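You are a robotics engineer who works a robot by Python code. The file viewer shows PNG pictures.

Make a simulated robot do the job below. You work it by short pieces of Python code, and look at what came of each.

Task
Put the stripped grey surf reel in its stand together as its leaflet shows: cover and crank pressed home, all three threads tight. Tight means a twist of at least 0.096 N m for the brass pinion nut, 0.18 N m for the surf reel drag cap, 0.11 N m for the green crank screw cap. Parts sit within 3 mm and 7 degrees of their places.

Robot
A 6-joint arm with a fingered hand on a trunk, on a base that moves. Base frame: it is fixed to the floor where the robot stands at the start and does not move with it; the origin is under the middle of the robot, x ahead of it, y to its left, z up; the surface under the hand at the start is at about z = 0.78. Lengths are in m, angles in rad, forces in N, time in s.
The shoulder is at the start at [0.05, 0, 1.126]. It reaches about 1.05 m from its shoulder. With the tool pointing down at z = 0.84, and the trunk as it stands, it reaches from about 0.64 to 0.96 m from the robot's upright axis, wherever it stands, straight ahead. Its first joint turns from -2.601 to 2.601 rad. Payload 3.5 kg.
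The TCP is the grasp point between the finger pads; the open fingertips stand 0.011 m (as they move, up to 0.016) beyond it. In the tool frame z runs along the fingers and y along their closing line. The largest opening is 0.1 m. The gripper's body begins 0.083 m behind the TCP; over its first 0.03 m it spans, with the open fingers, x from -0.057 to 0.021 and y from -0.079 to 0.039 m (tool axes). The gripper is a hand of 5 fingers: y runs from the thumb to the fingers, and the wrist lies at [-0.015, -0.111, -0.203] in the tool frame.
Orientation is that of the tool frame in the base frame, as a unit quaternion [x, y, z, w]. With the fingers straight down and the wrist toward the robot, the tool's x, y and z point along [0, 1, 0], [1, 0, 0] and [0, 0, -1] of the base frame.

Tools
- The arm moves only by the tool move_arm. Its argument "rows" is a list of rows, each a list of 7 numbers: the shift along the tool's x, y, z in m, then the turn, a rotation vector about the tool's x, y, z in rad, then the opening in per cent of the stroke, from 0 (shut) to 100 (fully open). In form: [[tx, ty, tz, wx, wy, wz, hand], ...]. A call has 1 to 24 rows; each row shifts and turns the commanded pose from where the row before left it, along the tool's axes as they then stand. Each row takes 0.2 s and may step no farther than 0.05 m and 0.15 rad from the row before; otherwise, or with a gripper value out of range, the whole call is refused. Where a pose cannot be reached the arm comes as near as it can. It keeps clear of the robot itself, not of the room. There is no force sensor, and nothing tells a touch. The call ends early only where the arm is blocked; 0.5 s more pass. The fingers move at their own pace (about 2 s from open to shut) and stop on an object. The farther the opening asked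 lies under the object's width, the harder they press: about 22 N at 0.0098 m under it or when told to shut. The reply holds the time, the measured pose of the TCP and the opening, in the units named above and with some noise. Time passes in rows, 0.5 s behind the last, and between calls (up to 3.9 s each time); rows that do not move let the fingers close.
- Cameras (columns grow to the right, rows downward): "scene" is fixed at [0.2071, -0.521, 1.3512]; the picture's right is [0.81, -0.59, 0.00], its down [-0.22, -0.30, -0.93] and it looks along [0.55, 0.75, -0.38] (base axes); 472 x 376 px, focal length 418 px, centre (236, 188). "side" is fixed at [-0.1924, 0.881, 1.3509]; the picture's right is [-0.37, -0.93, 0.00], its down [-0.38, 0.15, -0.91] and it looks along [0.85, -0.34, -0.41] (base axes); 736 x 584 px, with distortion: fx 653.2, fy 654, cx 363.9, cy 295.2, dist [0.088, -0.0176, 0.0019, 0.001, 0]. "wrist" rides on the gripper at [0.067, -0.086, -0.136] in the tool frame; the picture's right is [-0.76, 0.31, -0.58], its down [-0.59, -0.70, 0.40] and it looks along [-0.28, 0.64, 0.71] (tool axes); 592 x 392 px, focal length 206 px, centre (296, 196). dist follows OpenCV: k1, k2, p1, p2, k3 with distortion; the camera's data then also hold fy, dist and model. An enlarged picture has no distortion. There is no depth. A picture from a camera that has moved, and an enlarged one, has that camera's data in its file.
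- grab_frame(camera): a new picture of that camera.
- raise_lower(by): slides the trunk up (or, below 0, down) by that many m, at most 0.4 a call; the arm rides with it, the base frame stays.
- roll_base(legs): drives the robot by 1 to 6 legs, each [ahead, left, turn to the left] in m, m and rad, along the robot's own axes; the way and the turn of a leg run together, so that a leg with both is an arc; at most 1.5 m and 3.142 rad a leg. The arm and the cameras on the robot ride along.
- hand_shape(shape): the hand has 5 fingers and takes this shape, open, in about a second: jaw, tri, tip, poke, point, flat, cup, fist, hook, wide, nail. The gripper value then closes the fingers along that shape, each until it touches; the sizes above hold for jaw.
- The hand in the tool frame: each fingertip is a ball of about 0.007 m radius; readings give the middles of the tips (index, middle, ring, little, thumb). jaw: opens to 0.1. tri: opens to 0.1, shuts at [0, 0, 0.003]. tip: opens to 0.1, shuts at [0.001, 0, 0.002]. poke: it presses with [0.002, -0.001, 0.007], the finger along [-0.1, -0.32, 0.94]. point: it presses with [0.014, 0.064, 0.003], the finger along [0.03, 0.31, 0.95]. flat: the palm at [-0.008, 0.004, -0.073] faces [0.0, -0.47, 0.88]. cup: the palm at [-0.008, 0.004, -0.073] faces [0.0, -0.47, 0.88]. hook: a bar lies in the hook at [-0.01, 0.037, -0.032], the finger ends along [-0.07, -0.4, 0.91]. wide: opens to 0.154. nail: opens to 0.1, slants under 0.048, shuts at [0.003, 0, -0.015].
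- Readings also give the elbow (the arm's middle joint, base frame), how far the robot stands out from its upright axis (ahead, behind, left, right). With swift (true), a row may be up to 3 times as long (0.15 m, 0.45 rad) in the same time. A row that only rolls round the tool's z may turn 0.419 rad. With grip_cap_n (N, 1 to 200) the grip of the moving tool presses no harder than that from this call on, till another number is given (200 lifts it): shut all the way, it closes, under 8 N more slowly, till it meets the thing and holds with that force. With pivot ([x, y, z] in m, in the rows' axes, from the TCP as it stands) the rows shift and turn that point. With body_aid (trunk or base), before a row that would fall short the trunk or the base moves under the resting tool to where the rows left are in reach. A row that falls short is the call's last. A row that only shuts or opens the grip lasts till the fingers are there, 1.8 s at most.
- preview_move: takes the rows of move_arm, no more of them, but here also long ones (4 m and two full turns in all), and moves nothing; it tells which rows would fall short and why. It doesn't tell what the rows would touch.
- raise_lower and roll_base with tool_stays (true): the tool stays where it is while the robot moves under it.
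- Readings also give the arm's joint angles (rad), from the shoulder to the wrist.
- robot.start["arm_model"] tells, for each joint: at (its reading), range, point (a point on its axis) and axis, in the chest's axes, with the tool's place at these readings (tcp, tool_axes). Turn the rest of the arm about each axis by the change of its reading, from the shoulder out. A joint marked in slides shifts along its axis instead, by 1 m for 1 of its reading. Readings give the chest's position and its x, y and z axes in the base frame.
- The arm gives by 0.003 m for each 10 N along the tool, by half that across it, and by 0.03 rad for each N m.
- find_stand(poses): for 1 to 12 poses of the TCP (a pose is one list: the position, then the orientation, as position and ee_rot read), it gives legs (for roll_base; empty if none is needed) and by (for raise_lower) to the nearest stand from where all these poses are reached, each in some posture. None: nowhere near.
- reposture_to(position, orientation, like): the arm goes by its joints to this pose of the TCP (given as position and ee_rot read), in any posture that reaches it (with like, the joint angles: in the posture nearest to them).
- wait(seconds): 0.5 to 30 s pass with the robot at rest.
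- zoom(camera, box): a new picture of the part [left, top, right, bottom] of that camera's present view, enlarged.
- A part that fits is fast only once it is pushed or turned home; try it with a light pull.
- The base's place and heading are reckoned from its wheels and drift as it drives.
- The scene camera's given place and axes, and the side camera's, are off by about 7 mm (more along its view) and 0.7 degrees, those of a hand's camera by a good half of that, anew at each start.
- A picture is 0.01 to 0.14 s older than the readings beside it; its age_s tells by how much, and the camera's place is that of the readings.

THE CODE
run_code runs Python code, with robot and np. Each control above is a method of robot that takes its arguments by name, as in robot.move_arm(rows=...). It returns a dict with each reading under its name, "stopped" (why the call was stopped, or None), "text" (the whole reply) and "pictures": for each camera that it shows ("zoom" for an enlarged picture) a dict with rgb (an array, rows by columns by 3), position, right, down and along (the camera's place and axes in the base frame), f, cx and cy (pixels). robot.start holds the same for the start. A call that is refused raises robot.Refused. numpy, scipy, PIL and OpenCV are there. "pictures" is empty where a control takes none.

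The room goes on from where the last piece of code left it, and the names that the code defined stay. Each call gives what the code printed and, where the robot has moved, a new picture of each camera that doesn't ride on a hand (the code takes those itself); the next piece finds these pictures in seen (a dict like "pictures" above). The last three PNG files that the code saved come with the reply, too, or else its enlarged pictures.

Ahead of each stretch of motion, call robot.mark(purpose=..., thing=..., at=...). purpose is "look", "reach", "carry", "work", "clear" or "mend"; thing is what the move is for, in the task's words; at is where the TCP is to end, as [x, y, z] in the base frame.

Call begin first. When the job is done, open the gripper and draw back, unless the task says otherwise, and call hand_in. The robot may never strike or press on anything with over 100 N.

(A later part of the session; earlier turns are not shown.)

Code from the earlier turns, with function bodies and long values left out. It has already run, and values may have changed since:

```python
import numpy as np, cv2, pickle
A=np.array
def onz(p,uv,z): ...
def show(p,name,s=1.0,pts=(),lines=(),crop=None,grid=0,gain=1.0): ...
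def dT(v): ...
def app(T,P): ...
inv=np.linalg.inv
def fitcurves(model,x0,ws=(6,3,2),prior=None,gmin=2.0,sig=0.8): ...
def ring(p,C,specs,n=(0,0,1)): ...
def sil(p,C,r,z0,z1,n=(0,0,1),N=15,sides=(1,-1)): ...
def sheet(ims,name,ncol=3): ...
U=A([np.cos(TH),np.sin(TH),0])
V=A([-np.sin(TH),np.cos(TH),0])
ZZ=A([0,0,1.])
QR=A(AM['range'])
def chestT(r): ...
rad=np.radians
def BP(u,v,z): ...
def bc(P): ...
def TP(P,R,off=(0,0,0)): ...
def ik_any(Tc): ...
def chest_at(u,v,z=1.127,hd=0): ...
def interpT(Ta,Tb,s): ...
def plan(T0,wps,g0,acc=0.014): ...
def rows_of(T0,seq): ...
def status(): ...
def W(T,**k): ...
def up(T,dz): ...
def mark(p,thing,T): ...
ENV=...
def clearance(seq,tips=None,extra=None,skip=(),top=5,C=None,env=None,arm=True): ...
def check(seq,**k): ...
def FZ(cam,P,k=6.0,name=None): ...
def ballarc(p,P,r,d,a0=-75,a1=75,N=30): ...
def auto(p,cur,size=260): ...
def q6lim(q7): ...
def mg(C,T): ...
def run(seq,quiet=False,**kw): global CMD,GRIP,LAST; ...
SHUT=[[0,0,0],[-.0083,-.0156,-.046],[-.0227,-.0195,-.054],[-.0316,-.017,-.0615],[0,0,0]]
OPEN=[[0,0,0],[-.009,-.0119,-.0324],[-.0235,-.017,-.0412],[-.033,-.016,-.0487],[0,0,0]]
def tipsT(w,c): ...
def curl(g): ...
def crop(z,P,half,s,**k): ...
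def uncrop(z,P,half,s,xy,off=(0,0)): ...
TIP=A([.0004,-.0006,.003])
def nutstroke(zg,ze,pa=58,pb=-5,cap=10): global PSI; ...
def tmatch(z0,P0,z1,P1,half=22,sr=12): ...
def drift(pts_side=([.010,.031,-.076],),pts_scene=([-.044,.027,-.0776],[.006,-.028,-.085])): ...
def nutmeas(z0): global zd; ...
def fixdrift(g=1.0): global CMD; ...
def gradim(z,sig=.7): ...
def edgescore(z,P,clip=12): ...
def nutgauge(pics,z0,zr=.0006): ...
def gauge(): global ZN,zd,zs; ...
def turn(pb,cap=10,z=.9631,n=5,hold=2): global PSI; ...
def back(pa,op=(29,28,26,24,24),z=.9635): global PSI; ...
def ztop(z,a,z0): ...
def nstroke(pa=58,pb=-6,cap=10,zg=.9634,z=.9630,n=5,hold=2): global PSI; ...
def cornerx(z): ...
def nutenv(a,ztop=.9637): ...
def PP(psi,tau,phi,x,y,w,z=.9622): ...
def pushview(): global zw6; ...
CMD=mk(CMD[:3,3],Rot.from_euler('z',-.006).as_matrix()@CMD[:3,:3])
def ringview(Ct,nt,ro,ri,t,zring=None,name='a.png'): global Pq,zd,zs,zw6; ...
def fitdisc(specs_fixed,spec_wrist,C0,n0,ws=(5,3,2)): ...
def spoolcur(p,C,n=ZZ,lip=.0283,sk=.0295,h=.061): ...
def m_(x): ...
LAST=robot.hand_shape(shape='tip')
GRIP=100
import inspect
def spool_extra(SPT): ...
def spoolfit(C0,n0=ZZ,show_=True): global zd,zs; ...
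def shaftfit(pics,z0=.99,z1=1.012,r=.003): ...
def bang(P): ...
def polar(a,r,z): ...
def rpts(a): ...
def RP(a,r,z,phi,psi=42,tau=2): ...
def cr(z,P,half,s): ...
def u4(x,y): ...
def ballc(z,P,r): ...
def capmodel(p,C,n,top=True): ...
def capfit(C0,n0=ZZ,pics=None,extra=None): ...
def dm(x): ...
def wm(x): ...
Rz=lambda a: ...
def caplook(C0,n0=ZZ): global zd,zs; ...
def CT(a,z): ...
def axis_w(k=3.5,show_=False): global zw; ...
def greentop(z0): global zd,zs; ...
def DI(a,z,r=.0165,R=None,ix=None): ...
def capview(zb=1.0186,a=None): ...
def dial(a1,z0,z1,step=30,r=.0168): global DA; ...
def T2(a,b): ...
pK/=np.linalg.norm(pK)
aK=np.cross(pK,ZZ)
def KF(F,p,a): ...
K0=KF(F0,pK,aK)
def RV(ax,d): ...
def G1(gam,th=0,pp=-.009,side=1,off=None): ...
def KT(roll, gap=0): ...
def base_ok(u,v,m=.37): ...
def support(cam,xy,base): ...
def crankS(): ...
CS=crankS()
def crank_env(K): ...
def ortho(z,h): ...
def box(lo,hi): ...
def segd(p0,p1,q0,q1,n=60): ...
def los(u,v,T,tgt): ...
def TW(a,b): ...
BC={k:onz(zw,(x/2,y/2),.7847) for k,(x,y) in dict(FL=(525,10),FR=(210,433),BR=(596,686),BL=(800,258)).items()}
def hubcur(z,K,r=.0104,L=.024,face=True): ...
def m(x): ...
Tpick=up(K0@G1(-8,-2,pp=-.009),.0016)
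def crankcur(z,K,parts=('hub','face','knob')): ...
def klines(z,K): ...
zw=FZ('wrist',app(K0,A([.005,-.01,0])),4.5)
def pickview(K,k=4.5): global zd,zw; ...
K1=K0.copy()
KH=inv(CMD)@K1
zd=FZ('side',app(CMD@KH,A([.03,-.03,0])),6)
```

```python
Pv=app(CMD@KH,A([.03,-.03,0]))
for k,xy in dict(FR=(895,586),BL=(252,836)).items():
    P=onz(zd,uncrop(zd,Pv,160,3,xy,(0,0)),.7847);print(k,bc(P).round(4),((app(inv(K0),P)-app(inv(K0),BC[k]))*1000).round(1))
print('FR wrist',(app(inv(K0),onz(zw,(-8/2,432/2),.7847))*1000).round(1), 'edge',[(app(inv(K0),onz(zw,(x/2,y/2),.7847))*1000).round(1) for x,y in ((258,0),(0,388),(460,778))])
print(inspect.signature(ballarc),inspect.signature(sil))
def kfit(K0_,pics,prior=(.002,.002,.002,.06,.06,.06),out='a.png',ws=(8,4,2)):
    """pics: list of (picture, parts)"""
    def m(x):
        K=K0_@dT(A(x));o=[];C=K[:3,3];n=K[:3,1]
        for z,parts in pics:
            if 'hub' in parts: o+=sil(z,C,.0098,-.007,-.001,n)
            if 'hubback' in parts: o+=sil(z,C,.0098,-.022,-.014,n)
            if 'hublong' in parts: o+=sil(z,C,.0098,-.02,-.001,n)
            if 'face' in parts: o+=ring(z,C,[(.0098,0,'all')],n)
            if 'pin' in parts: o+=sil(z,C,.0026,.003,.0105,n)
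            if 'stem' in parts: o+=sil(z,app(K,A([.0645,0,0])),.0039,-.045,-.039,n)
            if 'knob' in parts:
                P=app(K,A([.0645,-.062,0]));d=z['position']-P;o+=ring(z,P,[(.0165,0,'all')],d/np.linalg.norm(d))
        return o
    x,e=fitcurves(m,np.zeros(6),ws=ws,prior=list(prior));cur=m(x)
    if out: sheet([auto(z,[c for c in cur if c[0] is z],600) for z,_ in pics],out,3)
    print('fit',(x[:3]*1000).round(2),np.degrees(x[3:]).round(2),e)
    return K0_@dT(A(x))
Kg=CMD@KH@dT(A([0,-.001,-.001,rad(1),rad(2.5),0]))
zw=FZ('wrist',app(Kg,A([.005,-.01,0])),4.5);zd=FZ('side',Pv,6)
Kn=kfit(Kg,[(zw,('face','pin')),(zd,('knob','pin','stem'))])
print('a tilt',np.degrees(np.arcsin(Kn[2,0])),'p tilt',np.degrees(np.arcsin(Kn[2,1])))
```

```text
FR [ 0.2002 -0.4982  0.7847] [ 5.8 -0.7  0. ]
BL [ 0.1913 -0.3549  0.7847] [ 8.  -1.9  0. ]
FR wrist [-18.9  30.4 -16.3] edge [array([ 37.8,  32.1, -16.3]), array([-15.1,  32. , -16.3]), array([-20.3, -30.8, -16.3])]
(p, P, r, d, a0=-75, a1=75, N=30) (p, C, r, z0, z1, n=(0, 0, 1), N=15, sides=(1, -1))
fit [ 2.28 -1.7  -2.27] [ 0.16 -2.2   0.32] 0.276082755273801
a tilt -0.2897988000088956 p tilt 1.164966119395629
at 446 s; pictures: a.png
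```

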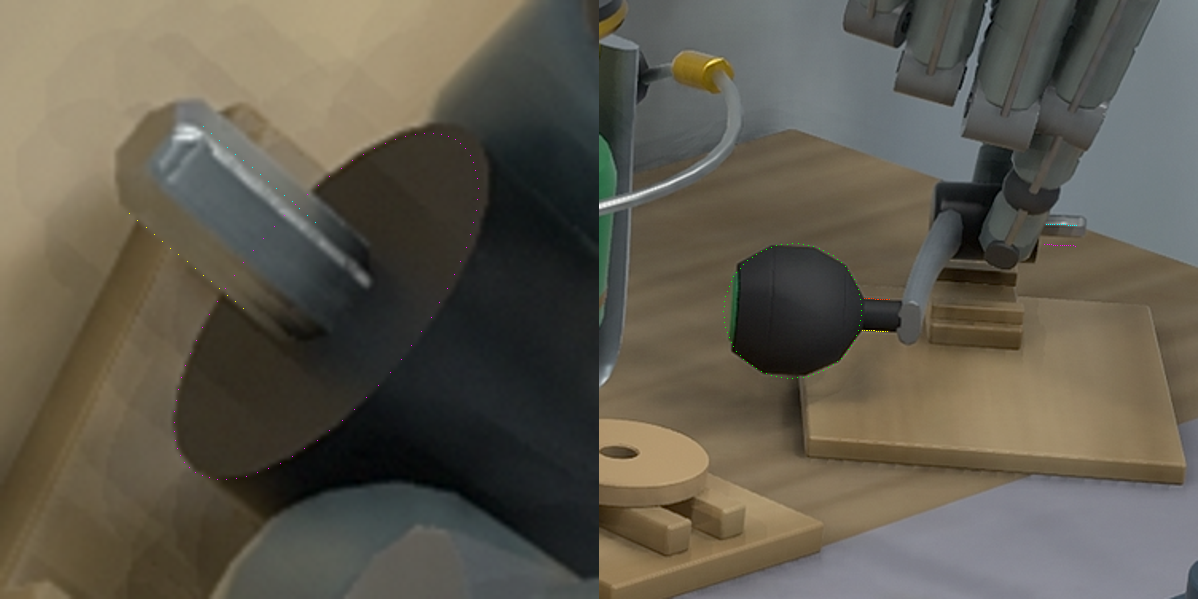

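```python
KH=inv(CMD)@(CMD@KH@dT(A([0,-.001,-.0012,rad(1.5),rad(1.2),0])))
def KSET(az,tilt,P,pp=-.006):
    a0=np.cos(rad(az))*U+np.sin(rad(az))*V;p=np.cross(ZZ,a0);a=np.cos(rad(tilt))*a0+np.sin(rad(tilt))*ZZ
    return KF(P-pp*p,p,a)
Pset=app(K0,A([.054,.0262,0]));Pset[2]=.7945
K2=KSET(86,5.9,Pset);print(bc(Pset),bc(app(K2,A([.0645,-.062,0]))),app(inv(K0),app(K2,A([.0645,-.062,0]))))
Tset=K2@inv(KH)
Pm_=app(K0,A([.024,.017,0]));Pm_[2]=.8145
Km=KSET(109,1.5,Pm_)
wps=[W(Km@inv(KH)),W(up(Tset,.012)),W(up(Tset,.001),v=.006)]
seq=plan(CMD,wps,GRIP,acc=.008)
EXK=CS.copy();EXK[:,:3]=A([app(KH,p) for p in CS[:,:3]])
check(seq,top=6,skip=('crank',),tips=tipsT(.017,curl(0)),extra=EXK)
for T,g in seq: print((app(inv(K0),(T@KH)[:3,3])*1000).round(1),(app(inv(K0),app(T@KH,A([.0645,-.062,0])))*1000).round(1))
```

```text
[ 0.1566 -0.4432  0.7945] [ 0.217  -0.3831  0.8011] [ 0.0579 -0.0589  0.0001]
12 rows; margin 0.12 dq max [0.01 0.01 0.   0.02 0.03 0.08 0.08] end q [-0.16  1.24  0.    0.18  0.81 -1.05 -1.76]
  clear [('held', 'table', 3.7, 11), ('thumb', 'table', 9.3, 11), ('index', 'table', 12.1, 11), ('held', 'cradle', 27.0, 0), ('middle', 'table', 46.8, 11), ('ring', 'table', 51.2, 11)]
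[ 3.6  0.1 10.9] [ 66.9 -63.1   8.2]
[ 6.   2.5 11.2] [ 66.7 -63.2   8.9]
[ 9.6  6.1 11.6] [ 66.2 -63.2  10. ]
[14.4 10.8 12.1] [ 65.2 -62.8  11.5]
[20.4 16.6 12.8] [ 63.4 -61.8  13.3]
[28.3 22.1 12.6] [ 61.5 -60.9  14.6]
[37.3 25.3 10.8] [ 60.5 -61.1  14.3]
[45.1 27.2  8.8] [ 59.7 -61.   13.6]
[51.2 28.6  7.3] [ 58.9 -60.3  13. ]
[55.6 29.7  6.2] [ 58.3 -59.5  12.5]
[58.2 30.3 -0.1] [ 57.9 -58.9   6.5]
[58.3 30.3 -5.5] [ 57.9 -58.9   1.1]
at 446 s; pictures: none, as the robot has not moved
```

```python
run(seq,quiet=True);status()
def kview(K,kw=3.5):
    global zw,zd,Pv
    zw=FZ('wrist',app(K,A([.005,-.01,0])),kw);show(zw,'a.png',2,lines=klines(zw,K),gain=1.3)
    Pv=app(K,A([.03,-.03,0]));zd=FZ('side',Pv,6);crop(zd,Pv,160,3,lines=klines(zd,K)).save('b.png')
kview(K2)
```

```text
t 449.0 bench [ 0.1496 -0.455   0.8026] err mm [ -5.9 -11.2   1.4] rot [ 0.0018  0.0047 -0.0201] w 0.0175 chest z 1.2084
   tips [[-0.0001, 0.0163, 0.0028], [-0.0077, -0.0152, -0.0492], [-0.023, -0.0196, -0.0546], [-0.0319, -0.0165, -0.0624], [0.0, -0.0122, 0.0027]] q [-0.154, 1.232, 0.0, 0.162, 0.812, -1.044, -1.752]
at 449 s; pictures: scene, side, a.png, b.png
```

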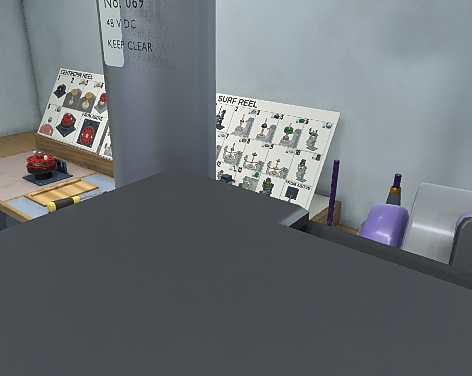

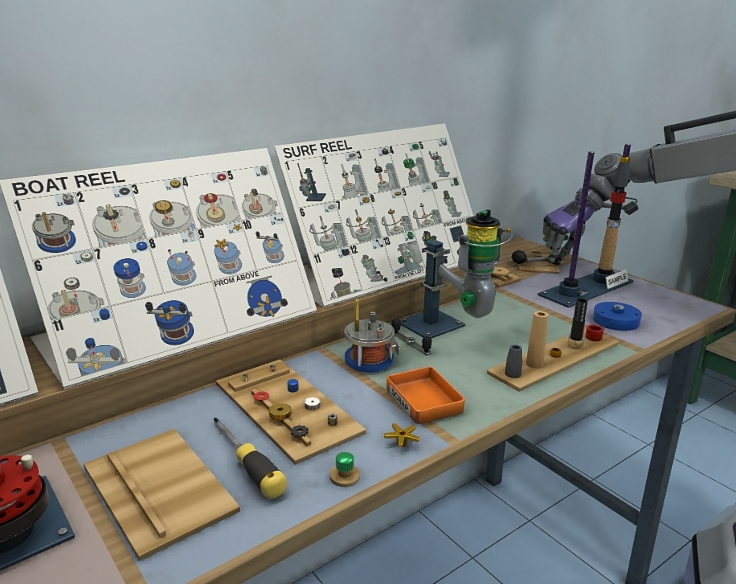

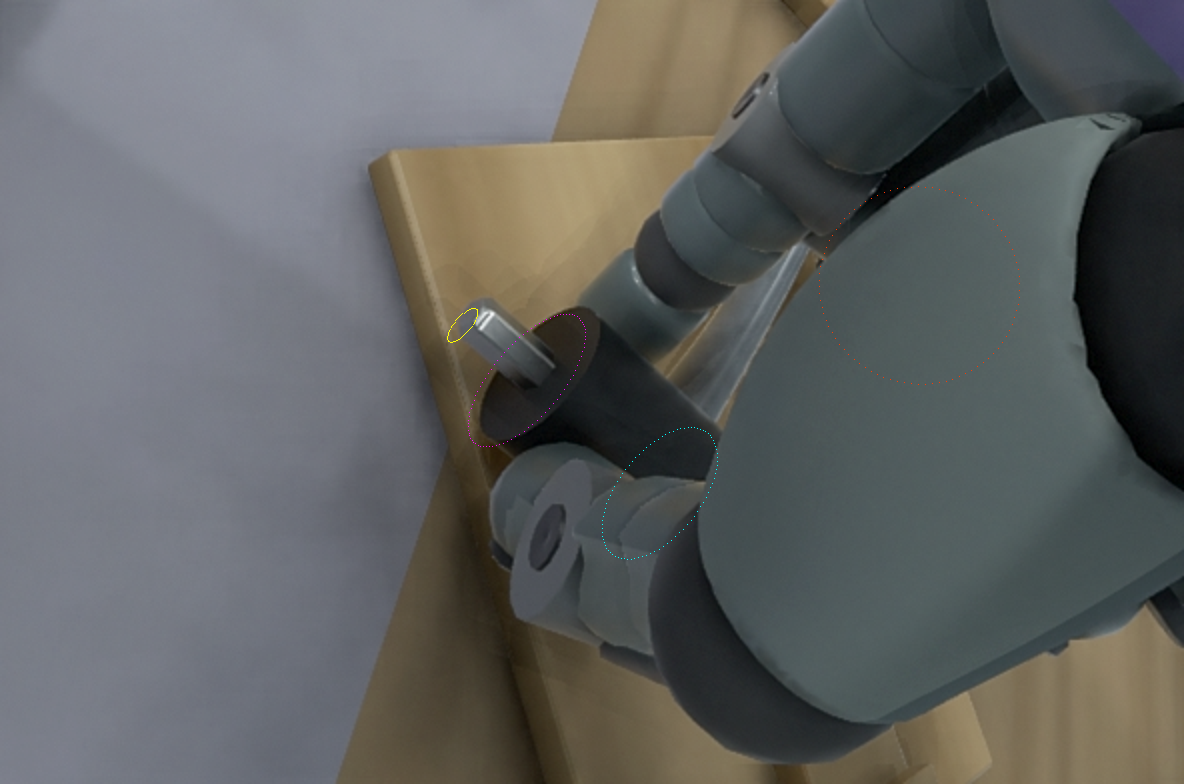

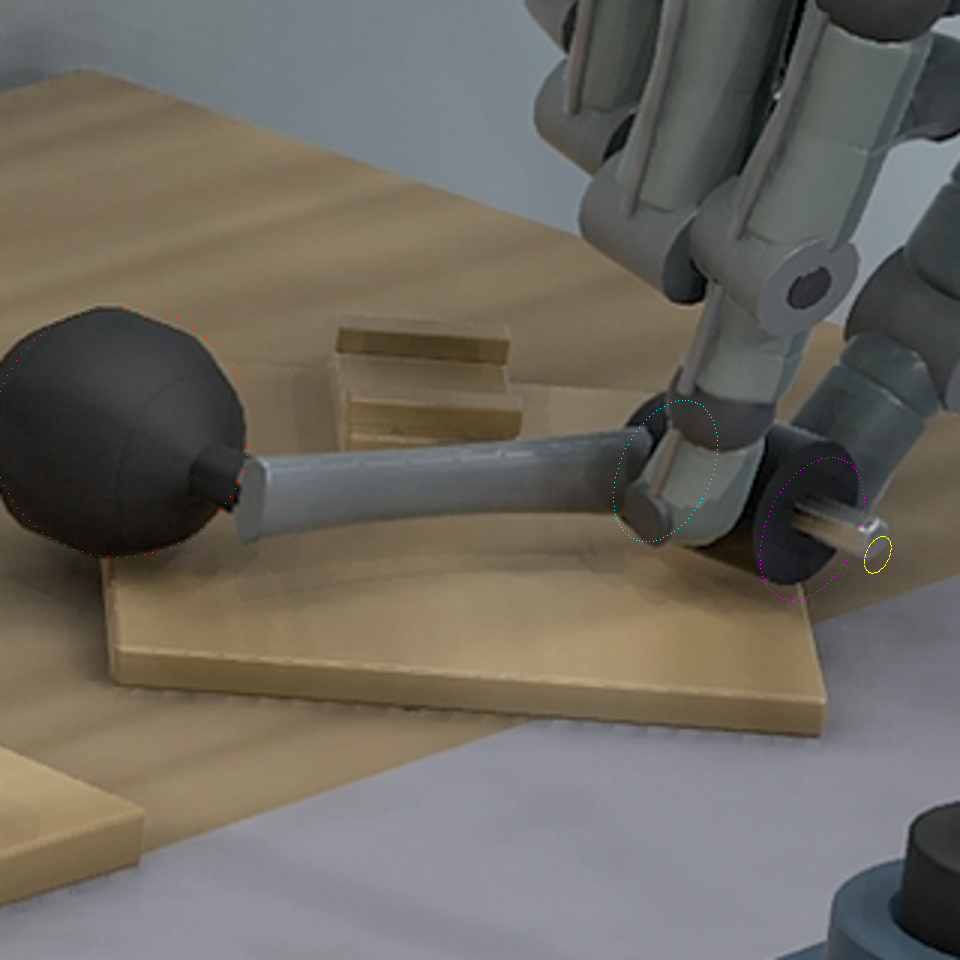

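```python
Kg=up(K2,.002)
Kn=kfit(Kg,[(zw,('face',)),(zd,('knob','face'))],prior=(.002,.002,.002,.03,.03,.03),out='c.png')
print('a tilt',np.degrees(np.arcsin(Kn[2,0])),'p tilt',np.degrees(np.arcsin(Kn[2,1])),Kn[2,3])
E=[onz(zw,(x/2,y/2),.7847) for x,y in ((391,152),(440,318),(583,780))]
for P in E: print((app(inv(Kn),P)*1000).round(1),(app(inv(K0),P)*1000).round(1))
ed=E[2]-E[0];ed/=np.linalg.norm(ed);en=np.cross(ed,ZZ);en*=np.sign(en@pK)
def edist(P): return round(float((P-E[0])@en*1000),1)
print('face',edist(Kn[:3,3]),'pinch',edist(app(Kn,A([0,-.006,0]))),'thumb',edist(app(Kn,A([-.0155,-.006,0]))))
```

```text
fit [ 0.91 -0.36 -0.4 ] [ 0.92  0.86 -0.25] 0.4900732163290706
a tilt 5.038965069584948 p tilt 0.941109223014973 0.7961963336401539
[ 20.   25.7 -13.7] [ 92.1  31.9 -16.3]
[  4.5   9.2 -12.1] [ 69.4  31.9 -16.3]
[-34.7 -33.6  -7.9] [ 11.1  30.9 -16.3]
face -2.1 pinch -6.1 thumb 5.2
at 449 s; pictures: c.png
```

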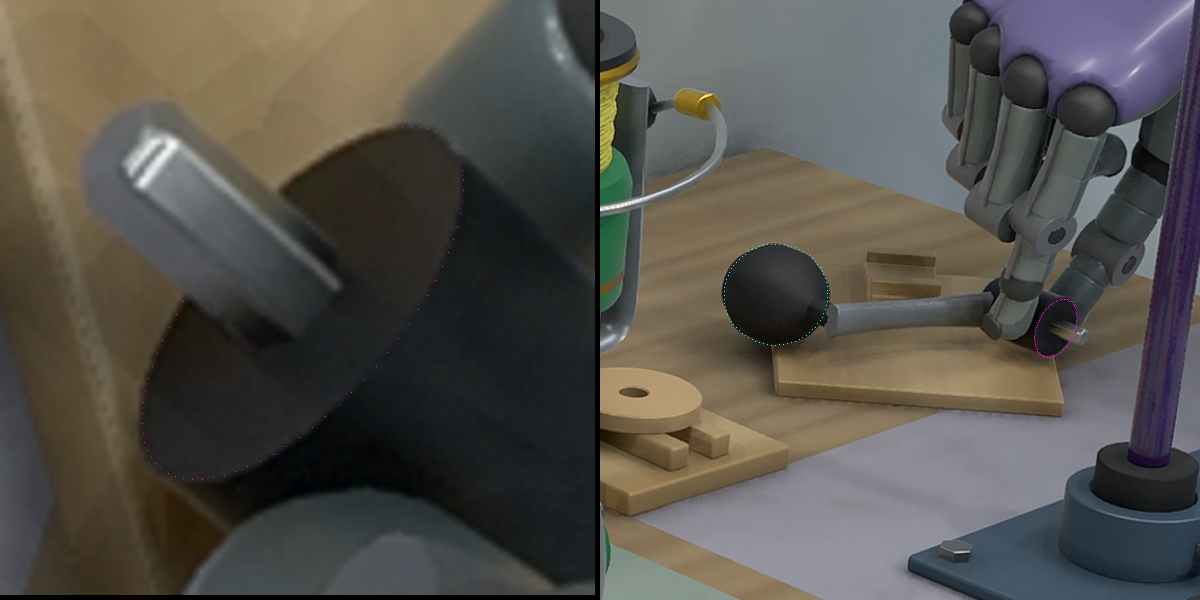

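```python
Td=up(CMD,-.0019);Td[:3,3]+=.0018*en
K3=Kn.copy();K3[:3,3]+=.0018*en
az=np.degrees(np.arctan2(K3[:3,0]@V,K3[:3,0]@U));P3=app(K3,A([0,-.006,0]));P3[2]=.7944
K3=KSET(az,5.6,P3)
GAM,THE,PP=32,7,-.008
T2g=K3@G1(GAM,THE,pp=PP)
T0=Td.copy();T0[:3,3]+=.0015*K3[:3,0]
sw=[]
for t in (.1,.27,.46,.65,.83,.95,1):
    g0=inv(K3)@T0;Tt=interpT(g0,G1(GAM,THE,pp=PP),t)
    Pc=app(g0,TIP)*(1-t)+A([0,PP,0])*t
    sw.append((K3@TP(Pc,Tt[:3,:3],TIP),28))
ENV['crank']=crank_env(K3)
check(sw,top=6,tips=tipsT(.028,curl(28)))
print('thumb z',app(T2g,A([0,-.0155,.003]))[2],edist(app(T2g,A([0,-.0155,.003]))))
run([(Td,0),(Td,0)],quiet=True)
mark('reach','crank',T2g)
run([(Td,28),(Td,28)],quiet=True)
kview(K3)
```

```text
7 rows; margin -0.13 dq max [0.01 0.01 0.   0.03 0.03 0.12 0.07] end q [-0.11  1.22  0.    0.32  0.92 -1.67 -1.4 ]
  clear [('index', 'crank', 0.6, 0), ('thumb', 'crank', 1.9, 6), ('thumb', 'table', 2.3, 6), ('index', 'table', 11.0, 0), ('middle', 'crank', 13.0, 6), ('ring', 'crank', 16.9, 6)]
thumb z 0.7909428028662158 4.7
at 452 s; pictures: scene, side, a.png, b.png
```

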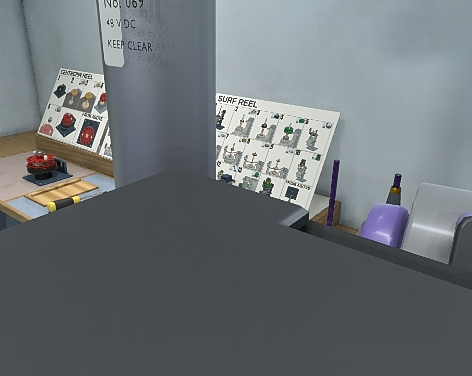

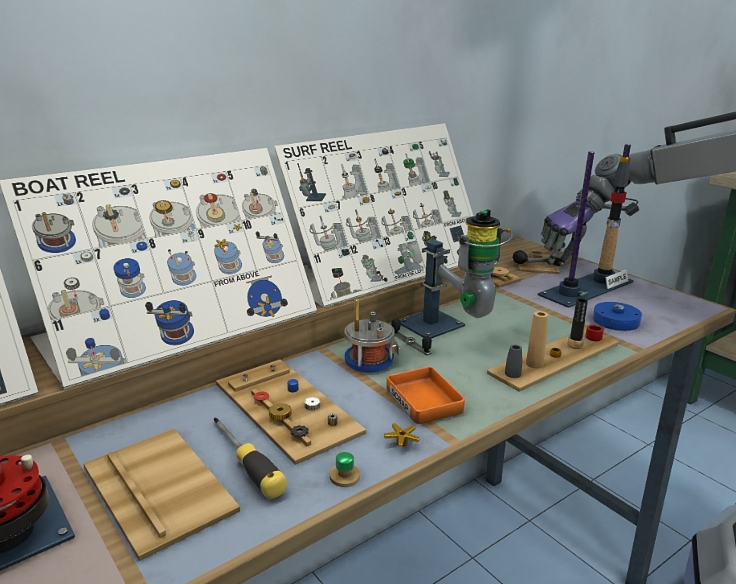

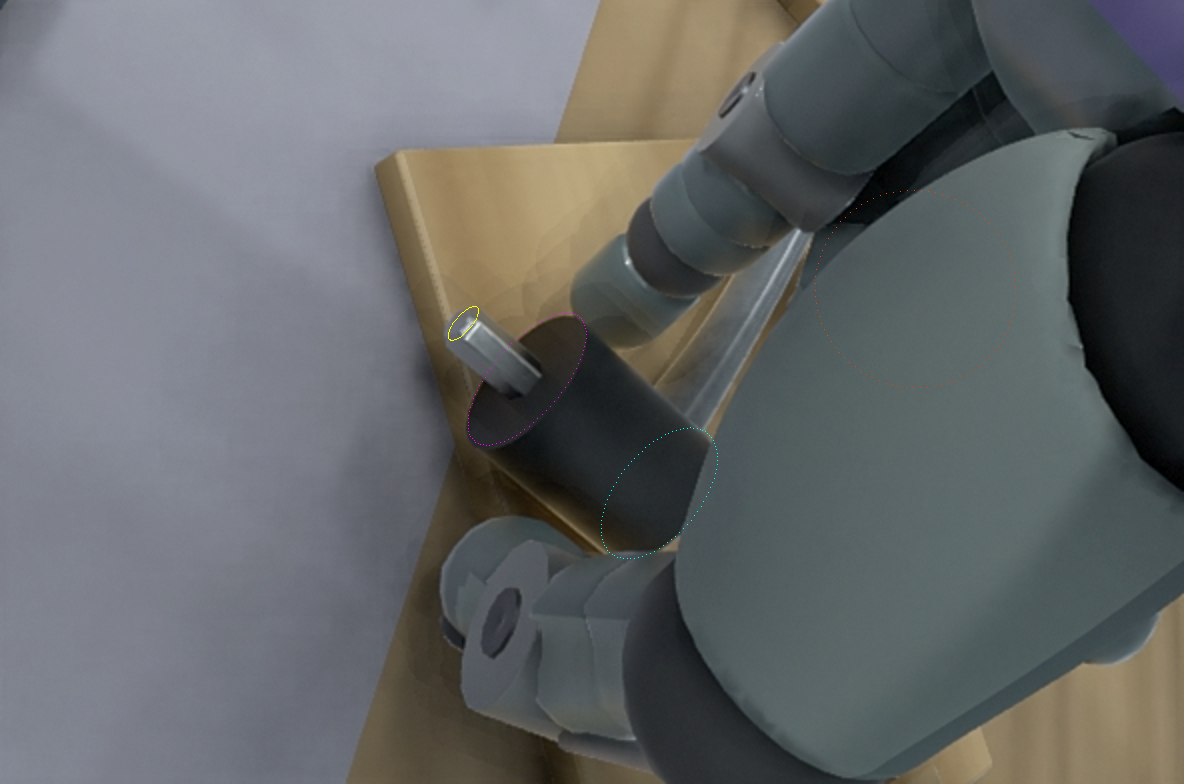

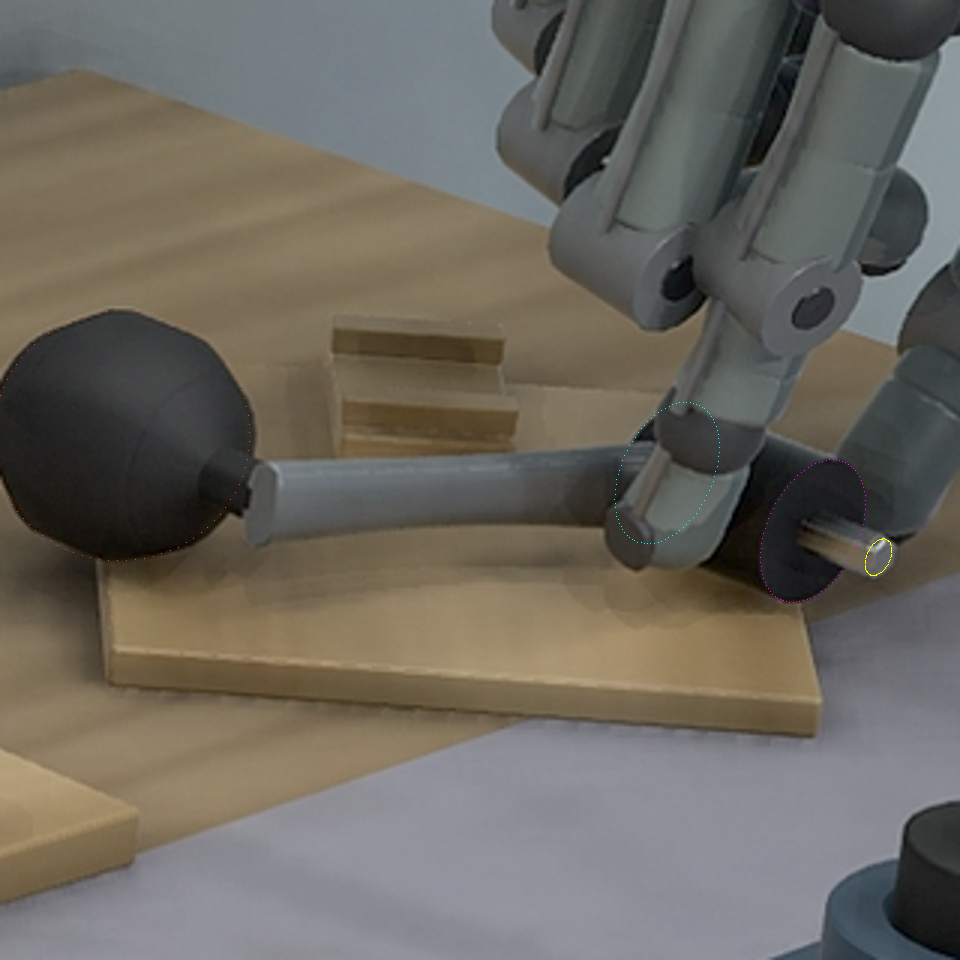

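```python
Cn=chestT(LAST);print(bc(Cn[:3,3]))
for gam in (20,23,26,29,32):
  for th in (7,11):
    T=K3@G1(gam,th,pp=PP);Tt=KT(90,0)@G1(gam,th,pp=PP)
    print(gam,th,'here',round(float(mg(Cn,T)),2),np.round(ik_any(inv(Cn)@T)[[3,5,6]],2),
      [(u,v,round(float(mg(chest_at(u,v,1.2084),T)),2)) for u,v in ((-.52,-.74),(-.5,-.8),(-.46,-.84),(-.42,-.88))],
      '\n      target',round(float(mg(chest_at(-.52,-.25,1.2084),Tt)),2),[c[:3] for c in clearance([(Tt,20)],tips=tipsT(.017,curl(0)),C=chest_at(-.52,-.25,1.2084),skip=('hubs','body','nutS','shaft','crank'),top=3)])
```

```text
[-0.5314 -0.6604  1.2084]
20 7 here 0.05 [ 0.28 -1.51 -1.52] [(-0.52, -0.74, 0.12), (-0.5, -0.8, 0.18), (-0.46, -0.84, 0.24), (-0.42, -0.88, 0.31)] 
      target 0.04 [('cam', 'clamps', 8.0), ('thumb', 'rotor', 17.2), ('palm', 'clamps', 24.1)]
20 11 here 0.06 [ 0.28 -1.52 -1.56] [(-0.52, -0.74, 0.12), (-0.5, -0.8, 0.18), (-0.46, -0.84, 0.24), (-0.42, -0.88, 0.31)] 
      target 0.09 [('thumb', 'rotor', 14.9), ('cam', 'clamps', 15.0), ('palm', 'clamps', 23.5)]
23 7 here -0.0 [ 0.29 -1.55 -1.49] [(-0.52, -0.74, 0.07), (-0.5, -0.8, 0.14), (-0.46, -0.84, 0.2), (-0.42, -0.88, 0.26)] 
      target 0.06 [('cam', 'clamps', 8.9), ('thumb', 'rotor', 17.4), ('palm', 'clamps', 28.8)]
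23 11 here 0.0 [ 0.29 -1.57 -1.53] [(-0.52, -0.74, 0.07), (-0.5, -0.8, 0.14), (-0.46, -0.84, 0.2), (-0.42, -0.88, 0.26)] 
      target 0.11 [('thumb', 'rotor', 15.3), ('cam', 'clamps', 15.7), ('palm', 'clamps', 28.0)]
26 7 here -0.04 [ 0.3  -1.59 -1.46] [(-0.52, -0.74, 0.03), (-0.5, -0.8, 0.09), (-0.46, -0.84, 0.15), (-0.42, -0.88, 0.21)] 
      target 0.08 [('cam', 'clamps', 11.7), ('thumb', 'rotor', 17.7), ('index', 'post', 29.4)]
26 11 here -0.05 [ 0.3  -1.61 -1.5 ] [(-0.52, -0.74, 0.02), (-0.5, -0.8, 0.09), (-0.46, -0.84, 0.15), (-0.42, -0.88, 0.21)] 
      target 0.13 [('thumb', 'rotor', 15.7), ('cam', 'clamps', 18.1), ('index', 'post', 28.8)]
29 7 here -0.09 [ 0.31 -1.63 -1.43] [(-0.52, -0.74, -0.01), (-0.5, -0.8, 0.05), (-0.46, -0.84, 0.11), (-0.42, -0.88, 0.17)] 
      target 0.1 [('cam', 'clamps', 16.2), ('thumb', 'rotor', 18.1), ('index', 'post', 29.7)]
29 11 here -0.1 [ 0.31 -1.65 -1.47] [(-0.52, -0.74, -0.02), (-0.5, -0.8, 0.05), (-0.46, -0.84, 0.11), (-0.42, -0.88, 0.17)] 
      target 0.16 [('thumb', 'rotor', 16.2), ('cam', 'clamps', 21.9), ('index', 'post', 29.1)]
32 7 here -0.13 [ 0.32 -1.67 -1.4 ] [(-0.52, -0.74, -0.06), (-0.5, -0.8, 0.01), (-0.46, -0.84, 0.06), (-0.42, -0.88, 0.13)] 
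      target 0.13 [('thumb', 'rotor', 18.4), ('cam', 'clamps', 21.8), ('index', 'post', 29.9)]
32 11 here -0.14 [ 0.33 -1.69 -1.44] [(-0.52, -0.74, -0.06), (-0.5, -0.8, 0.0), (-0.46, -0.84, 0.06), (-0.42, -0.88, 0.12)] 
      target 0.18 [('thumb', 'rotor', 16.7), ('cam', 'clamps', 26.9), ('index', 'post', 29.3)]
at 452 s; pictures: none, as the robot has not moved
```

```python
import inspect
print(status())
print('CMD',np.round(CMD,4)); print('GRIP',GRIP)
print('K3',np.round(K3,4))
print('CS',np.round(CS,4))
print(np.round(inv(K3)@CMD,4))
kview(K3)
```

```text
t 452.0 bench [ 0.1479 -0.4563  0.8011] err mm [ -6.2 -11.3   1.8] rot [ 0.002   0.0027 -0.0202] w 0.0256 chest z 1.2084
   tips [[-0.0007, 0.0204, 0.0041], [-0.0084, -0.0119, -0.0317], [-0.0234, -0.0163, -0.0413], [-0.0335, -0.0163, -0.0489], [0.0004, -0.0219, 0.0034]] q [-0.152, 1.229, 0.0, 0.162, 0.813, -1.044, -1.758]
None
CMD [[-0.9683 -0.2045  0.1435  0.9813]
 [-0.1882  0.9748  0.1197 -0.0817]
 [-0.1643  0.0889 -0.9824  0.7993]
 [ 0.      0.      0.      1.    ]]
GRIP 28
K3 [[-0.2008 -0.9794  0.0197  0.9732]
 [ 0.9748 -0.2018 -0.0956 -0.0798]
 [ 0.0976  0.      0.9952  0.7944]
 [ 0.      0.      0.      1.    ]]
CS [[ 0.      0.009   0.      0.0025]
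 [ 0.      0.0045  0.      0.0025]
 [ 0.      0.      0.      0.0025]
 [ 0.     -0.008   0.      0.0115]
 [ 0.     -0.012   0.      0.0115]
 [ 0.     -0.016   0.      0.0115]
 [ 0.008  -0.021   0.      0.005 ]
 [ 0.0119 -0.0219  0.      0.005 ]
 [ 0.0159 -0.0229  0.      0.005 ]
 [ 0.0198 -0.0238  0.      0.005 ]
 [ 0.0237 -0.0247  0.      0.005 ]
 [ 0.0277 -0.0257  0.      0.005 ]
 [ 0.0316 -0.0266  0.      0.005 ]
 [ 0.0355 -0.0275  0.      0.005 ]
 [ 0.0395 -0.0285  0.      0.005 ]
 [ 0.0434 -0.0294  0.      0.005 ]
 [ 0.0473 -0.0303  0.      0.005 ]
 [ 0.0513 -0.0313  0.      0.005 ]
 [ 0.0552 -0.0322  0.      0.005 ]
 [ 0.0591 -0.0331  0.      0.005 ]
 [ 0.0631 -0.0341  0.      0.005 ]
 [ 0.067  -0.035   0.      0.005 ]
 [ 0.0645 -0.036   0.      0.004 ]
 [ 0.0645 -0.04    0.      0.004 ]
 [ 0.0645 -0.044   0.      0.004 ]
 [ 0.0645 -0.048   0.      0.004 ]
 [ 0.0645 -0.062   0.      0.017 ]]
[[-0.005   1.     -0.008  -0.0029]
 [ 0.9863  0.0036 -0.1647 -0.0075]
 [-0.1646 -0.0087 -0.9863  0.0053]
 [ 0.      0.      0.      1.    ]]
at 452 s; pictures: a.png, b.png
```

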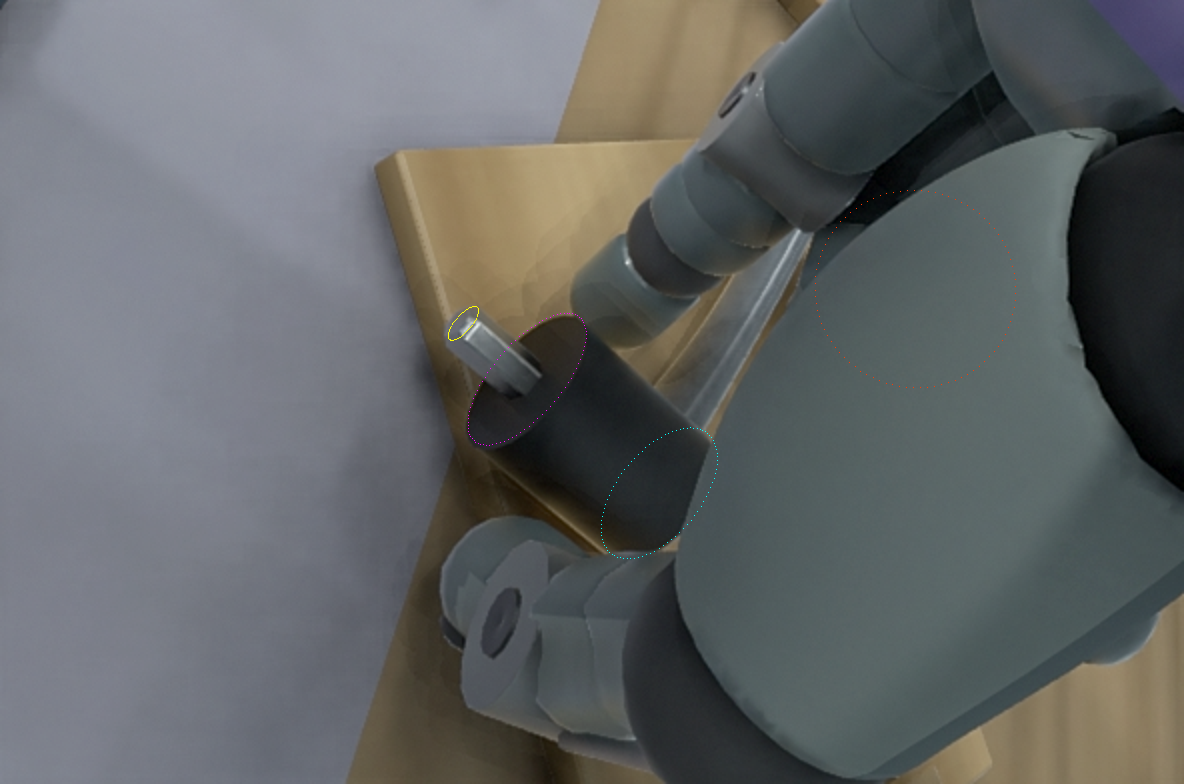

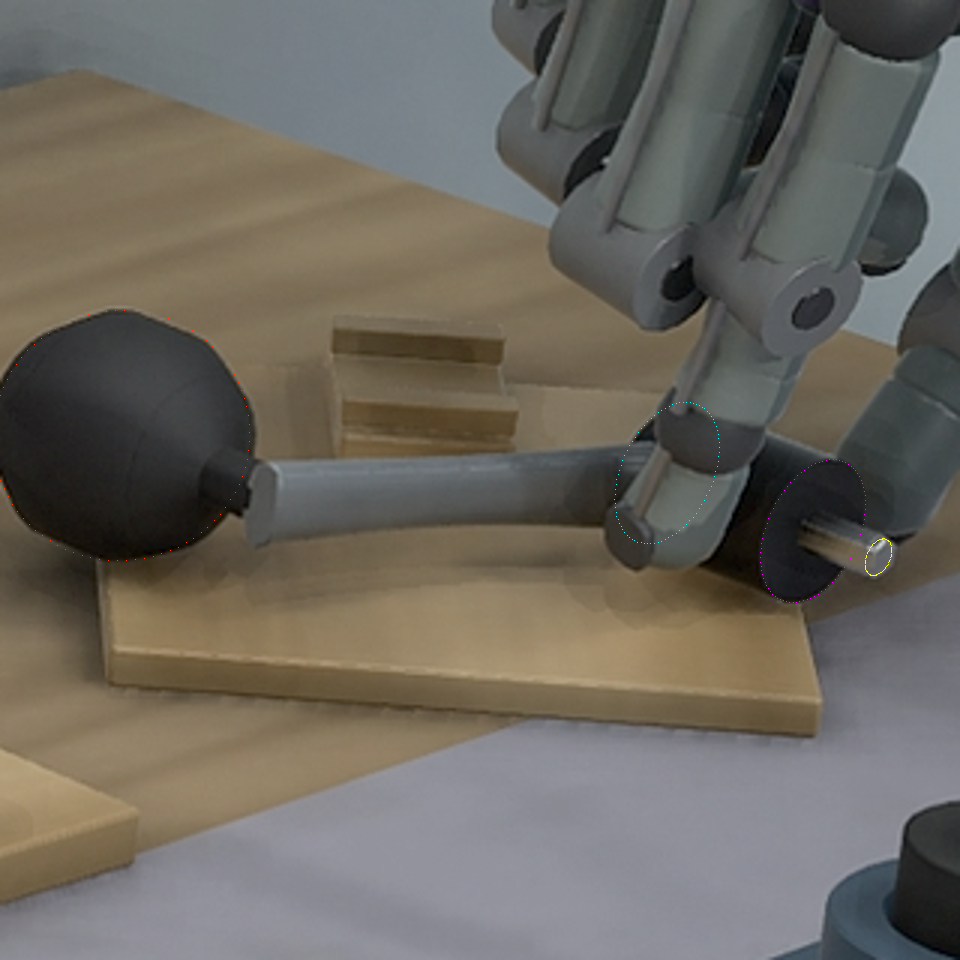

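```python
C0=chestT(LAST)
def tipinfo(T,w):
    th=app(T,A([.0005,-w/2-.0075,.0027]));ix=app(T,A([.001,w/2+.0062,.003]))
    return 'thumb z %.4f ed %.1f | index z %.4f ed %.1f'%(th[2],edist(th),ix[2],edist(ix))
for gam,th in ((20,9),(20,10),(20,11),(21,10),(22,10),(18,10)):
    Tg=K3@G1(gam,th,pp=-.008)
    print(gam,th,round(mg(C0,Tg),3),tipinfo(Tg,.0256),'||',tipinfo(Tg,.0185))
    print('   lift',[round(mg(C0,up(Tg,h)),3) for h in (.01,.03,.06,.1,.2)])
    print('   target',[(v,round(mg(chest_at(-.52,v,1.2084),KT(90,0)@G1(gam,th,pp=-.008)),3)) for v in (-.2,-.25,-.3,-.35)])
print(QR)
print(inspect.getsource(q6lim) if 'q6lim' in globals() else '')
print(OPEN,SHUT)
```

```text
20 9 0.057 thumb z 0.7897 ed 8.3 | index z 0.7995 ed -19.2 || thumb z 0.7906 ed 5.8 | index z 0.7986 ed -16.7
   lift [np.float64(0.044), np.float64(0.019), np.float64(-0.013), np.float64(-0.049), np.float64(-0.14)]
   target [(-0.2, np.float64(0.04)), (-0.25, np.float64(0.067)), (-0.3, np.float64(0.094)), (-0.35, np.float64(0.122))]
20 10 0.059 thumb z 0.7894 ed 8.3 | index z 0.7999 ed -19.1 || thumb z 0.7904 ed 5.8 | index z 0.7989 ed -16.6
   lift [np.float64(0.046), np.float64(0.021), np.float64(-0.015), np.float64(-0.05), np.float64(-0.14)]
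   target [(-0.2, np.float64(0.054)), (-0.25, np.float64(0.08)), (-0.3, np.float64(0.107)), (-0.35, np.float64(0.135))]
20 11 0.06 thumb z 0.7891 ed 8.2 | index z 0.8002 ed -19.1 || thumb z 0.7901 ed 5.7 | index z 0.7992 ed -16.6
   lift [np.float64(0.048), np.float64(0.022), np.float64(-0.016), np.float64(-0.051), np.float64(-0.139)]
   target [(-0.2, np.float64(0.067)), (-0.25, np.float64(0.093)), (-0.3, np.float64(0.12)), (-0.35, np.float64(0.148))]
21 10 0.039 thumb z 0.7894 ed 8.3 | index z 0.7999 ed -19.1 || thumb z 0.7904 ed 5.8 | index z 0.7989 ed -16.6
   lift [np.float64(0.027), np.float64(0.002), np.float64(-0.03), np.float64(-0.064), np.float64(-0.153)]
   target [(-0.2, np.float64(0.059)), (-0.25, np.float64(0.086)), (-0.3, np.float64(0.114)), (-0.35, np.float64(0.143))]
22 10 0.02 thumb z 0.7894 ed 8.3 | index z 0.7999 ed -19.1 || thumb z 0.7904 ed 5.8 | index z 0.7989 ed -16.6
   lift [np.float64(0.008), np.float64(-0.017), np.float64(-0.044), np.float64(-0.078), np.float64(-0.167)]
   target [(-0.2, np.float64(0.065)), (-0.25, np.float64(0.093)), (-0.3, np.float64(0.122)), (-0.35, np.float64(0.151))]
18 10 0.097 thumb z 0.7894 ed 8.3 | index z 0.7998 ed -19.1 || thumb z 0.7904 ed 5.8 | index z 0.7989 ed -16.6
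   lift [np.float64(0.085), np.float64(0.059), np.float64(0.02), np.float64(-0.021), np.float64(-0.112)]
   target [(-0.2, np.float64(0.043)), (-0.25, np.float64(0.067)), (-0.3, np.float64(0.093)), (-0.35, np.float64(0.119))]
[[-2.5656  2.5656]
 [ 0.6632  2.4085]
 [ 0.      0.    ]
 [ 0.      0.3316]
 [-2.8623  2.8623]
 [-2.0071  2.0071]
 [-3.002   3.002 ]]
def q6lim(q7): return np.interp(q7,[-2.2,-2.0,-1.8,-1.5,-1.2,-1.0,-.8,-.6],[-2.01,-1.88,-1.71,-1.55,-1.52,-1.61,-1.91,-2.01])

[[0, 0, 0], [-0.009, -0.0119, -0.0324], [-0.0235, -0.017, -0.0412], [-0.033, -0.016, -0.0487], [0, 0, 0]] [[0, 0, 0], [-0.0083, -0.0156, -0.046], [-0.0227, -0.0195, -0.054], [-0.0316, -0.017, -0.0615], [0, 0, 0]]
at 452 s; pictures: none, as the robot has not moved
```

```python
GAM,THE=20,10
Gk=G1(GAM,THE,pp=-.008);Gk[:3,3]+=A([0,0,.0007])
Tg=K3@Gk
Ta=CMD.copy();pa=app(Ta,TIP);pb=app(Tg,TIP)
sw=[]
n=7
for i in range(1,n+1):
    s=i/n;s=.4*s+.6*(1-np.cos(np.pi*s))/2
    R=interpT(Ta,Tg,s)[:3,:3];sw.append((TP(pa+(pb-pa)*s,R,TIP),28))
for T,g in sw: print(round(mg(C0,T),3),tipinfo(T,.0256))
check(sw,tips=tipsT(.0256,curl(28)),top=6)
print(robot.preview_move(rows=rows_of(CMD,sw))['text'][:300])
```

```text
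0.572 thumb z 0.7944 ed 11.5 | index z 0.7982 ed -16.7
0.498 thumb z 0.7937 ed 11.0 | index z 0.7985 ed -17.0
0.392 thumb z 0.7929 ed 10.3 | index z 0.7990 ed -17.5
0.282 thumb z 0.7920 ed 9.6 | index z 0.7995 ed -17.9
0.182 thumb z 0.7912 ed 9.1 | index z 0.8000 ed -18.4
0.105 thumb z 0.7905 ed 8.6 | index z 0.8003 ed -18.8
0.058 thumb z 0.7901 ed 8.3 | index z 0.8006 ed -19.1
7 rows; margin 0.06 dq max [0.01 0.01 0.   0.02 0.03 0.09 0.04] end q [-0.1   1.22  0.    0.28  0.95 -1.52 -1.55]
  clear [('index', 'crank', -2.0, 0), ('thumb', 'crank', 0.6, 6), ('thumb', 'table', 2.3, 6), ('index', 'table', 10.9, 0), ('middle', 'crank', 15.1, 6), ('ring', 'crank', 21.7, 6)]
every row is in reach
fingertips at the last pose, as now bent (base frame): [[0.972, -0.068, 0.801], [1.0, -0.104, 0.822], [1.017, -0.107, 0.824], [1.029, -0.105, 0.828], [0.98, -0.109, 0.791]]
at 452 s; pictures: scene, side
```

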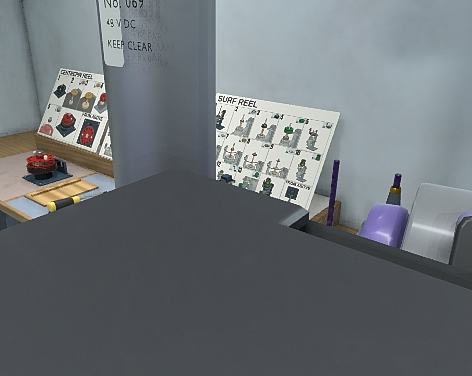

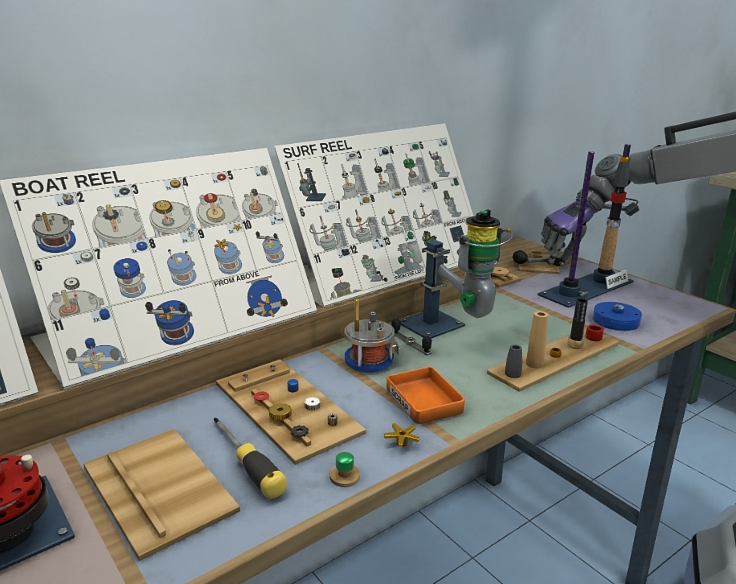

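```python
mark('reach','crank',Tg)
run(sw)
print(np.round(inv(K3)@CMD,4))
kview(K3)
```

```text
t 453.7 bench [ 0.151  -0.453   0.8003] err mm [ -5.4 -10.9   2.5] rot [-0.0013 -0.001  -0.0235] w 0.0256 chest z 1.2084
   tips [[-0.0007, 0.0204, 0.0041], [-0.0084, -0.0119, -0.0317], [-0.0234, -0.0168, -0.0405], [-0.0328, -0.0164, -0.0488], [0.0004, -0.0219, 0.0034]] q [-0.084, 1.216, 0.0, 0.267, 0.956, -1.508, -1.55]
[[-0.0594  0.9848  0.1632  0.0001]
 [ 0.9397  0.      0.342  -0.0094]
 [ 0.3368  0.1736 -0.9254  0.0034]
 [ 0.      0.      0.      1.    ]]
at 454 s; pictures: scene, side, a.png, b.png
```

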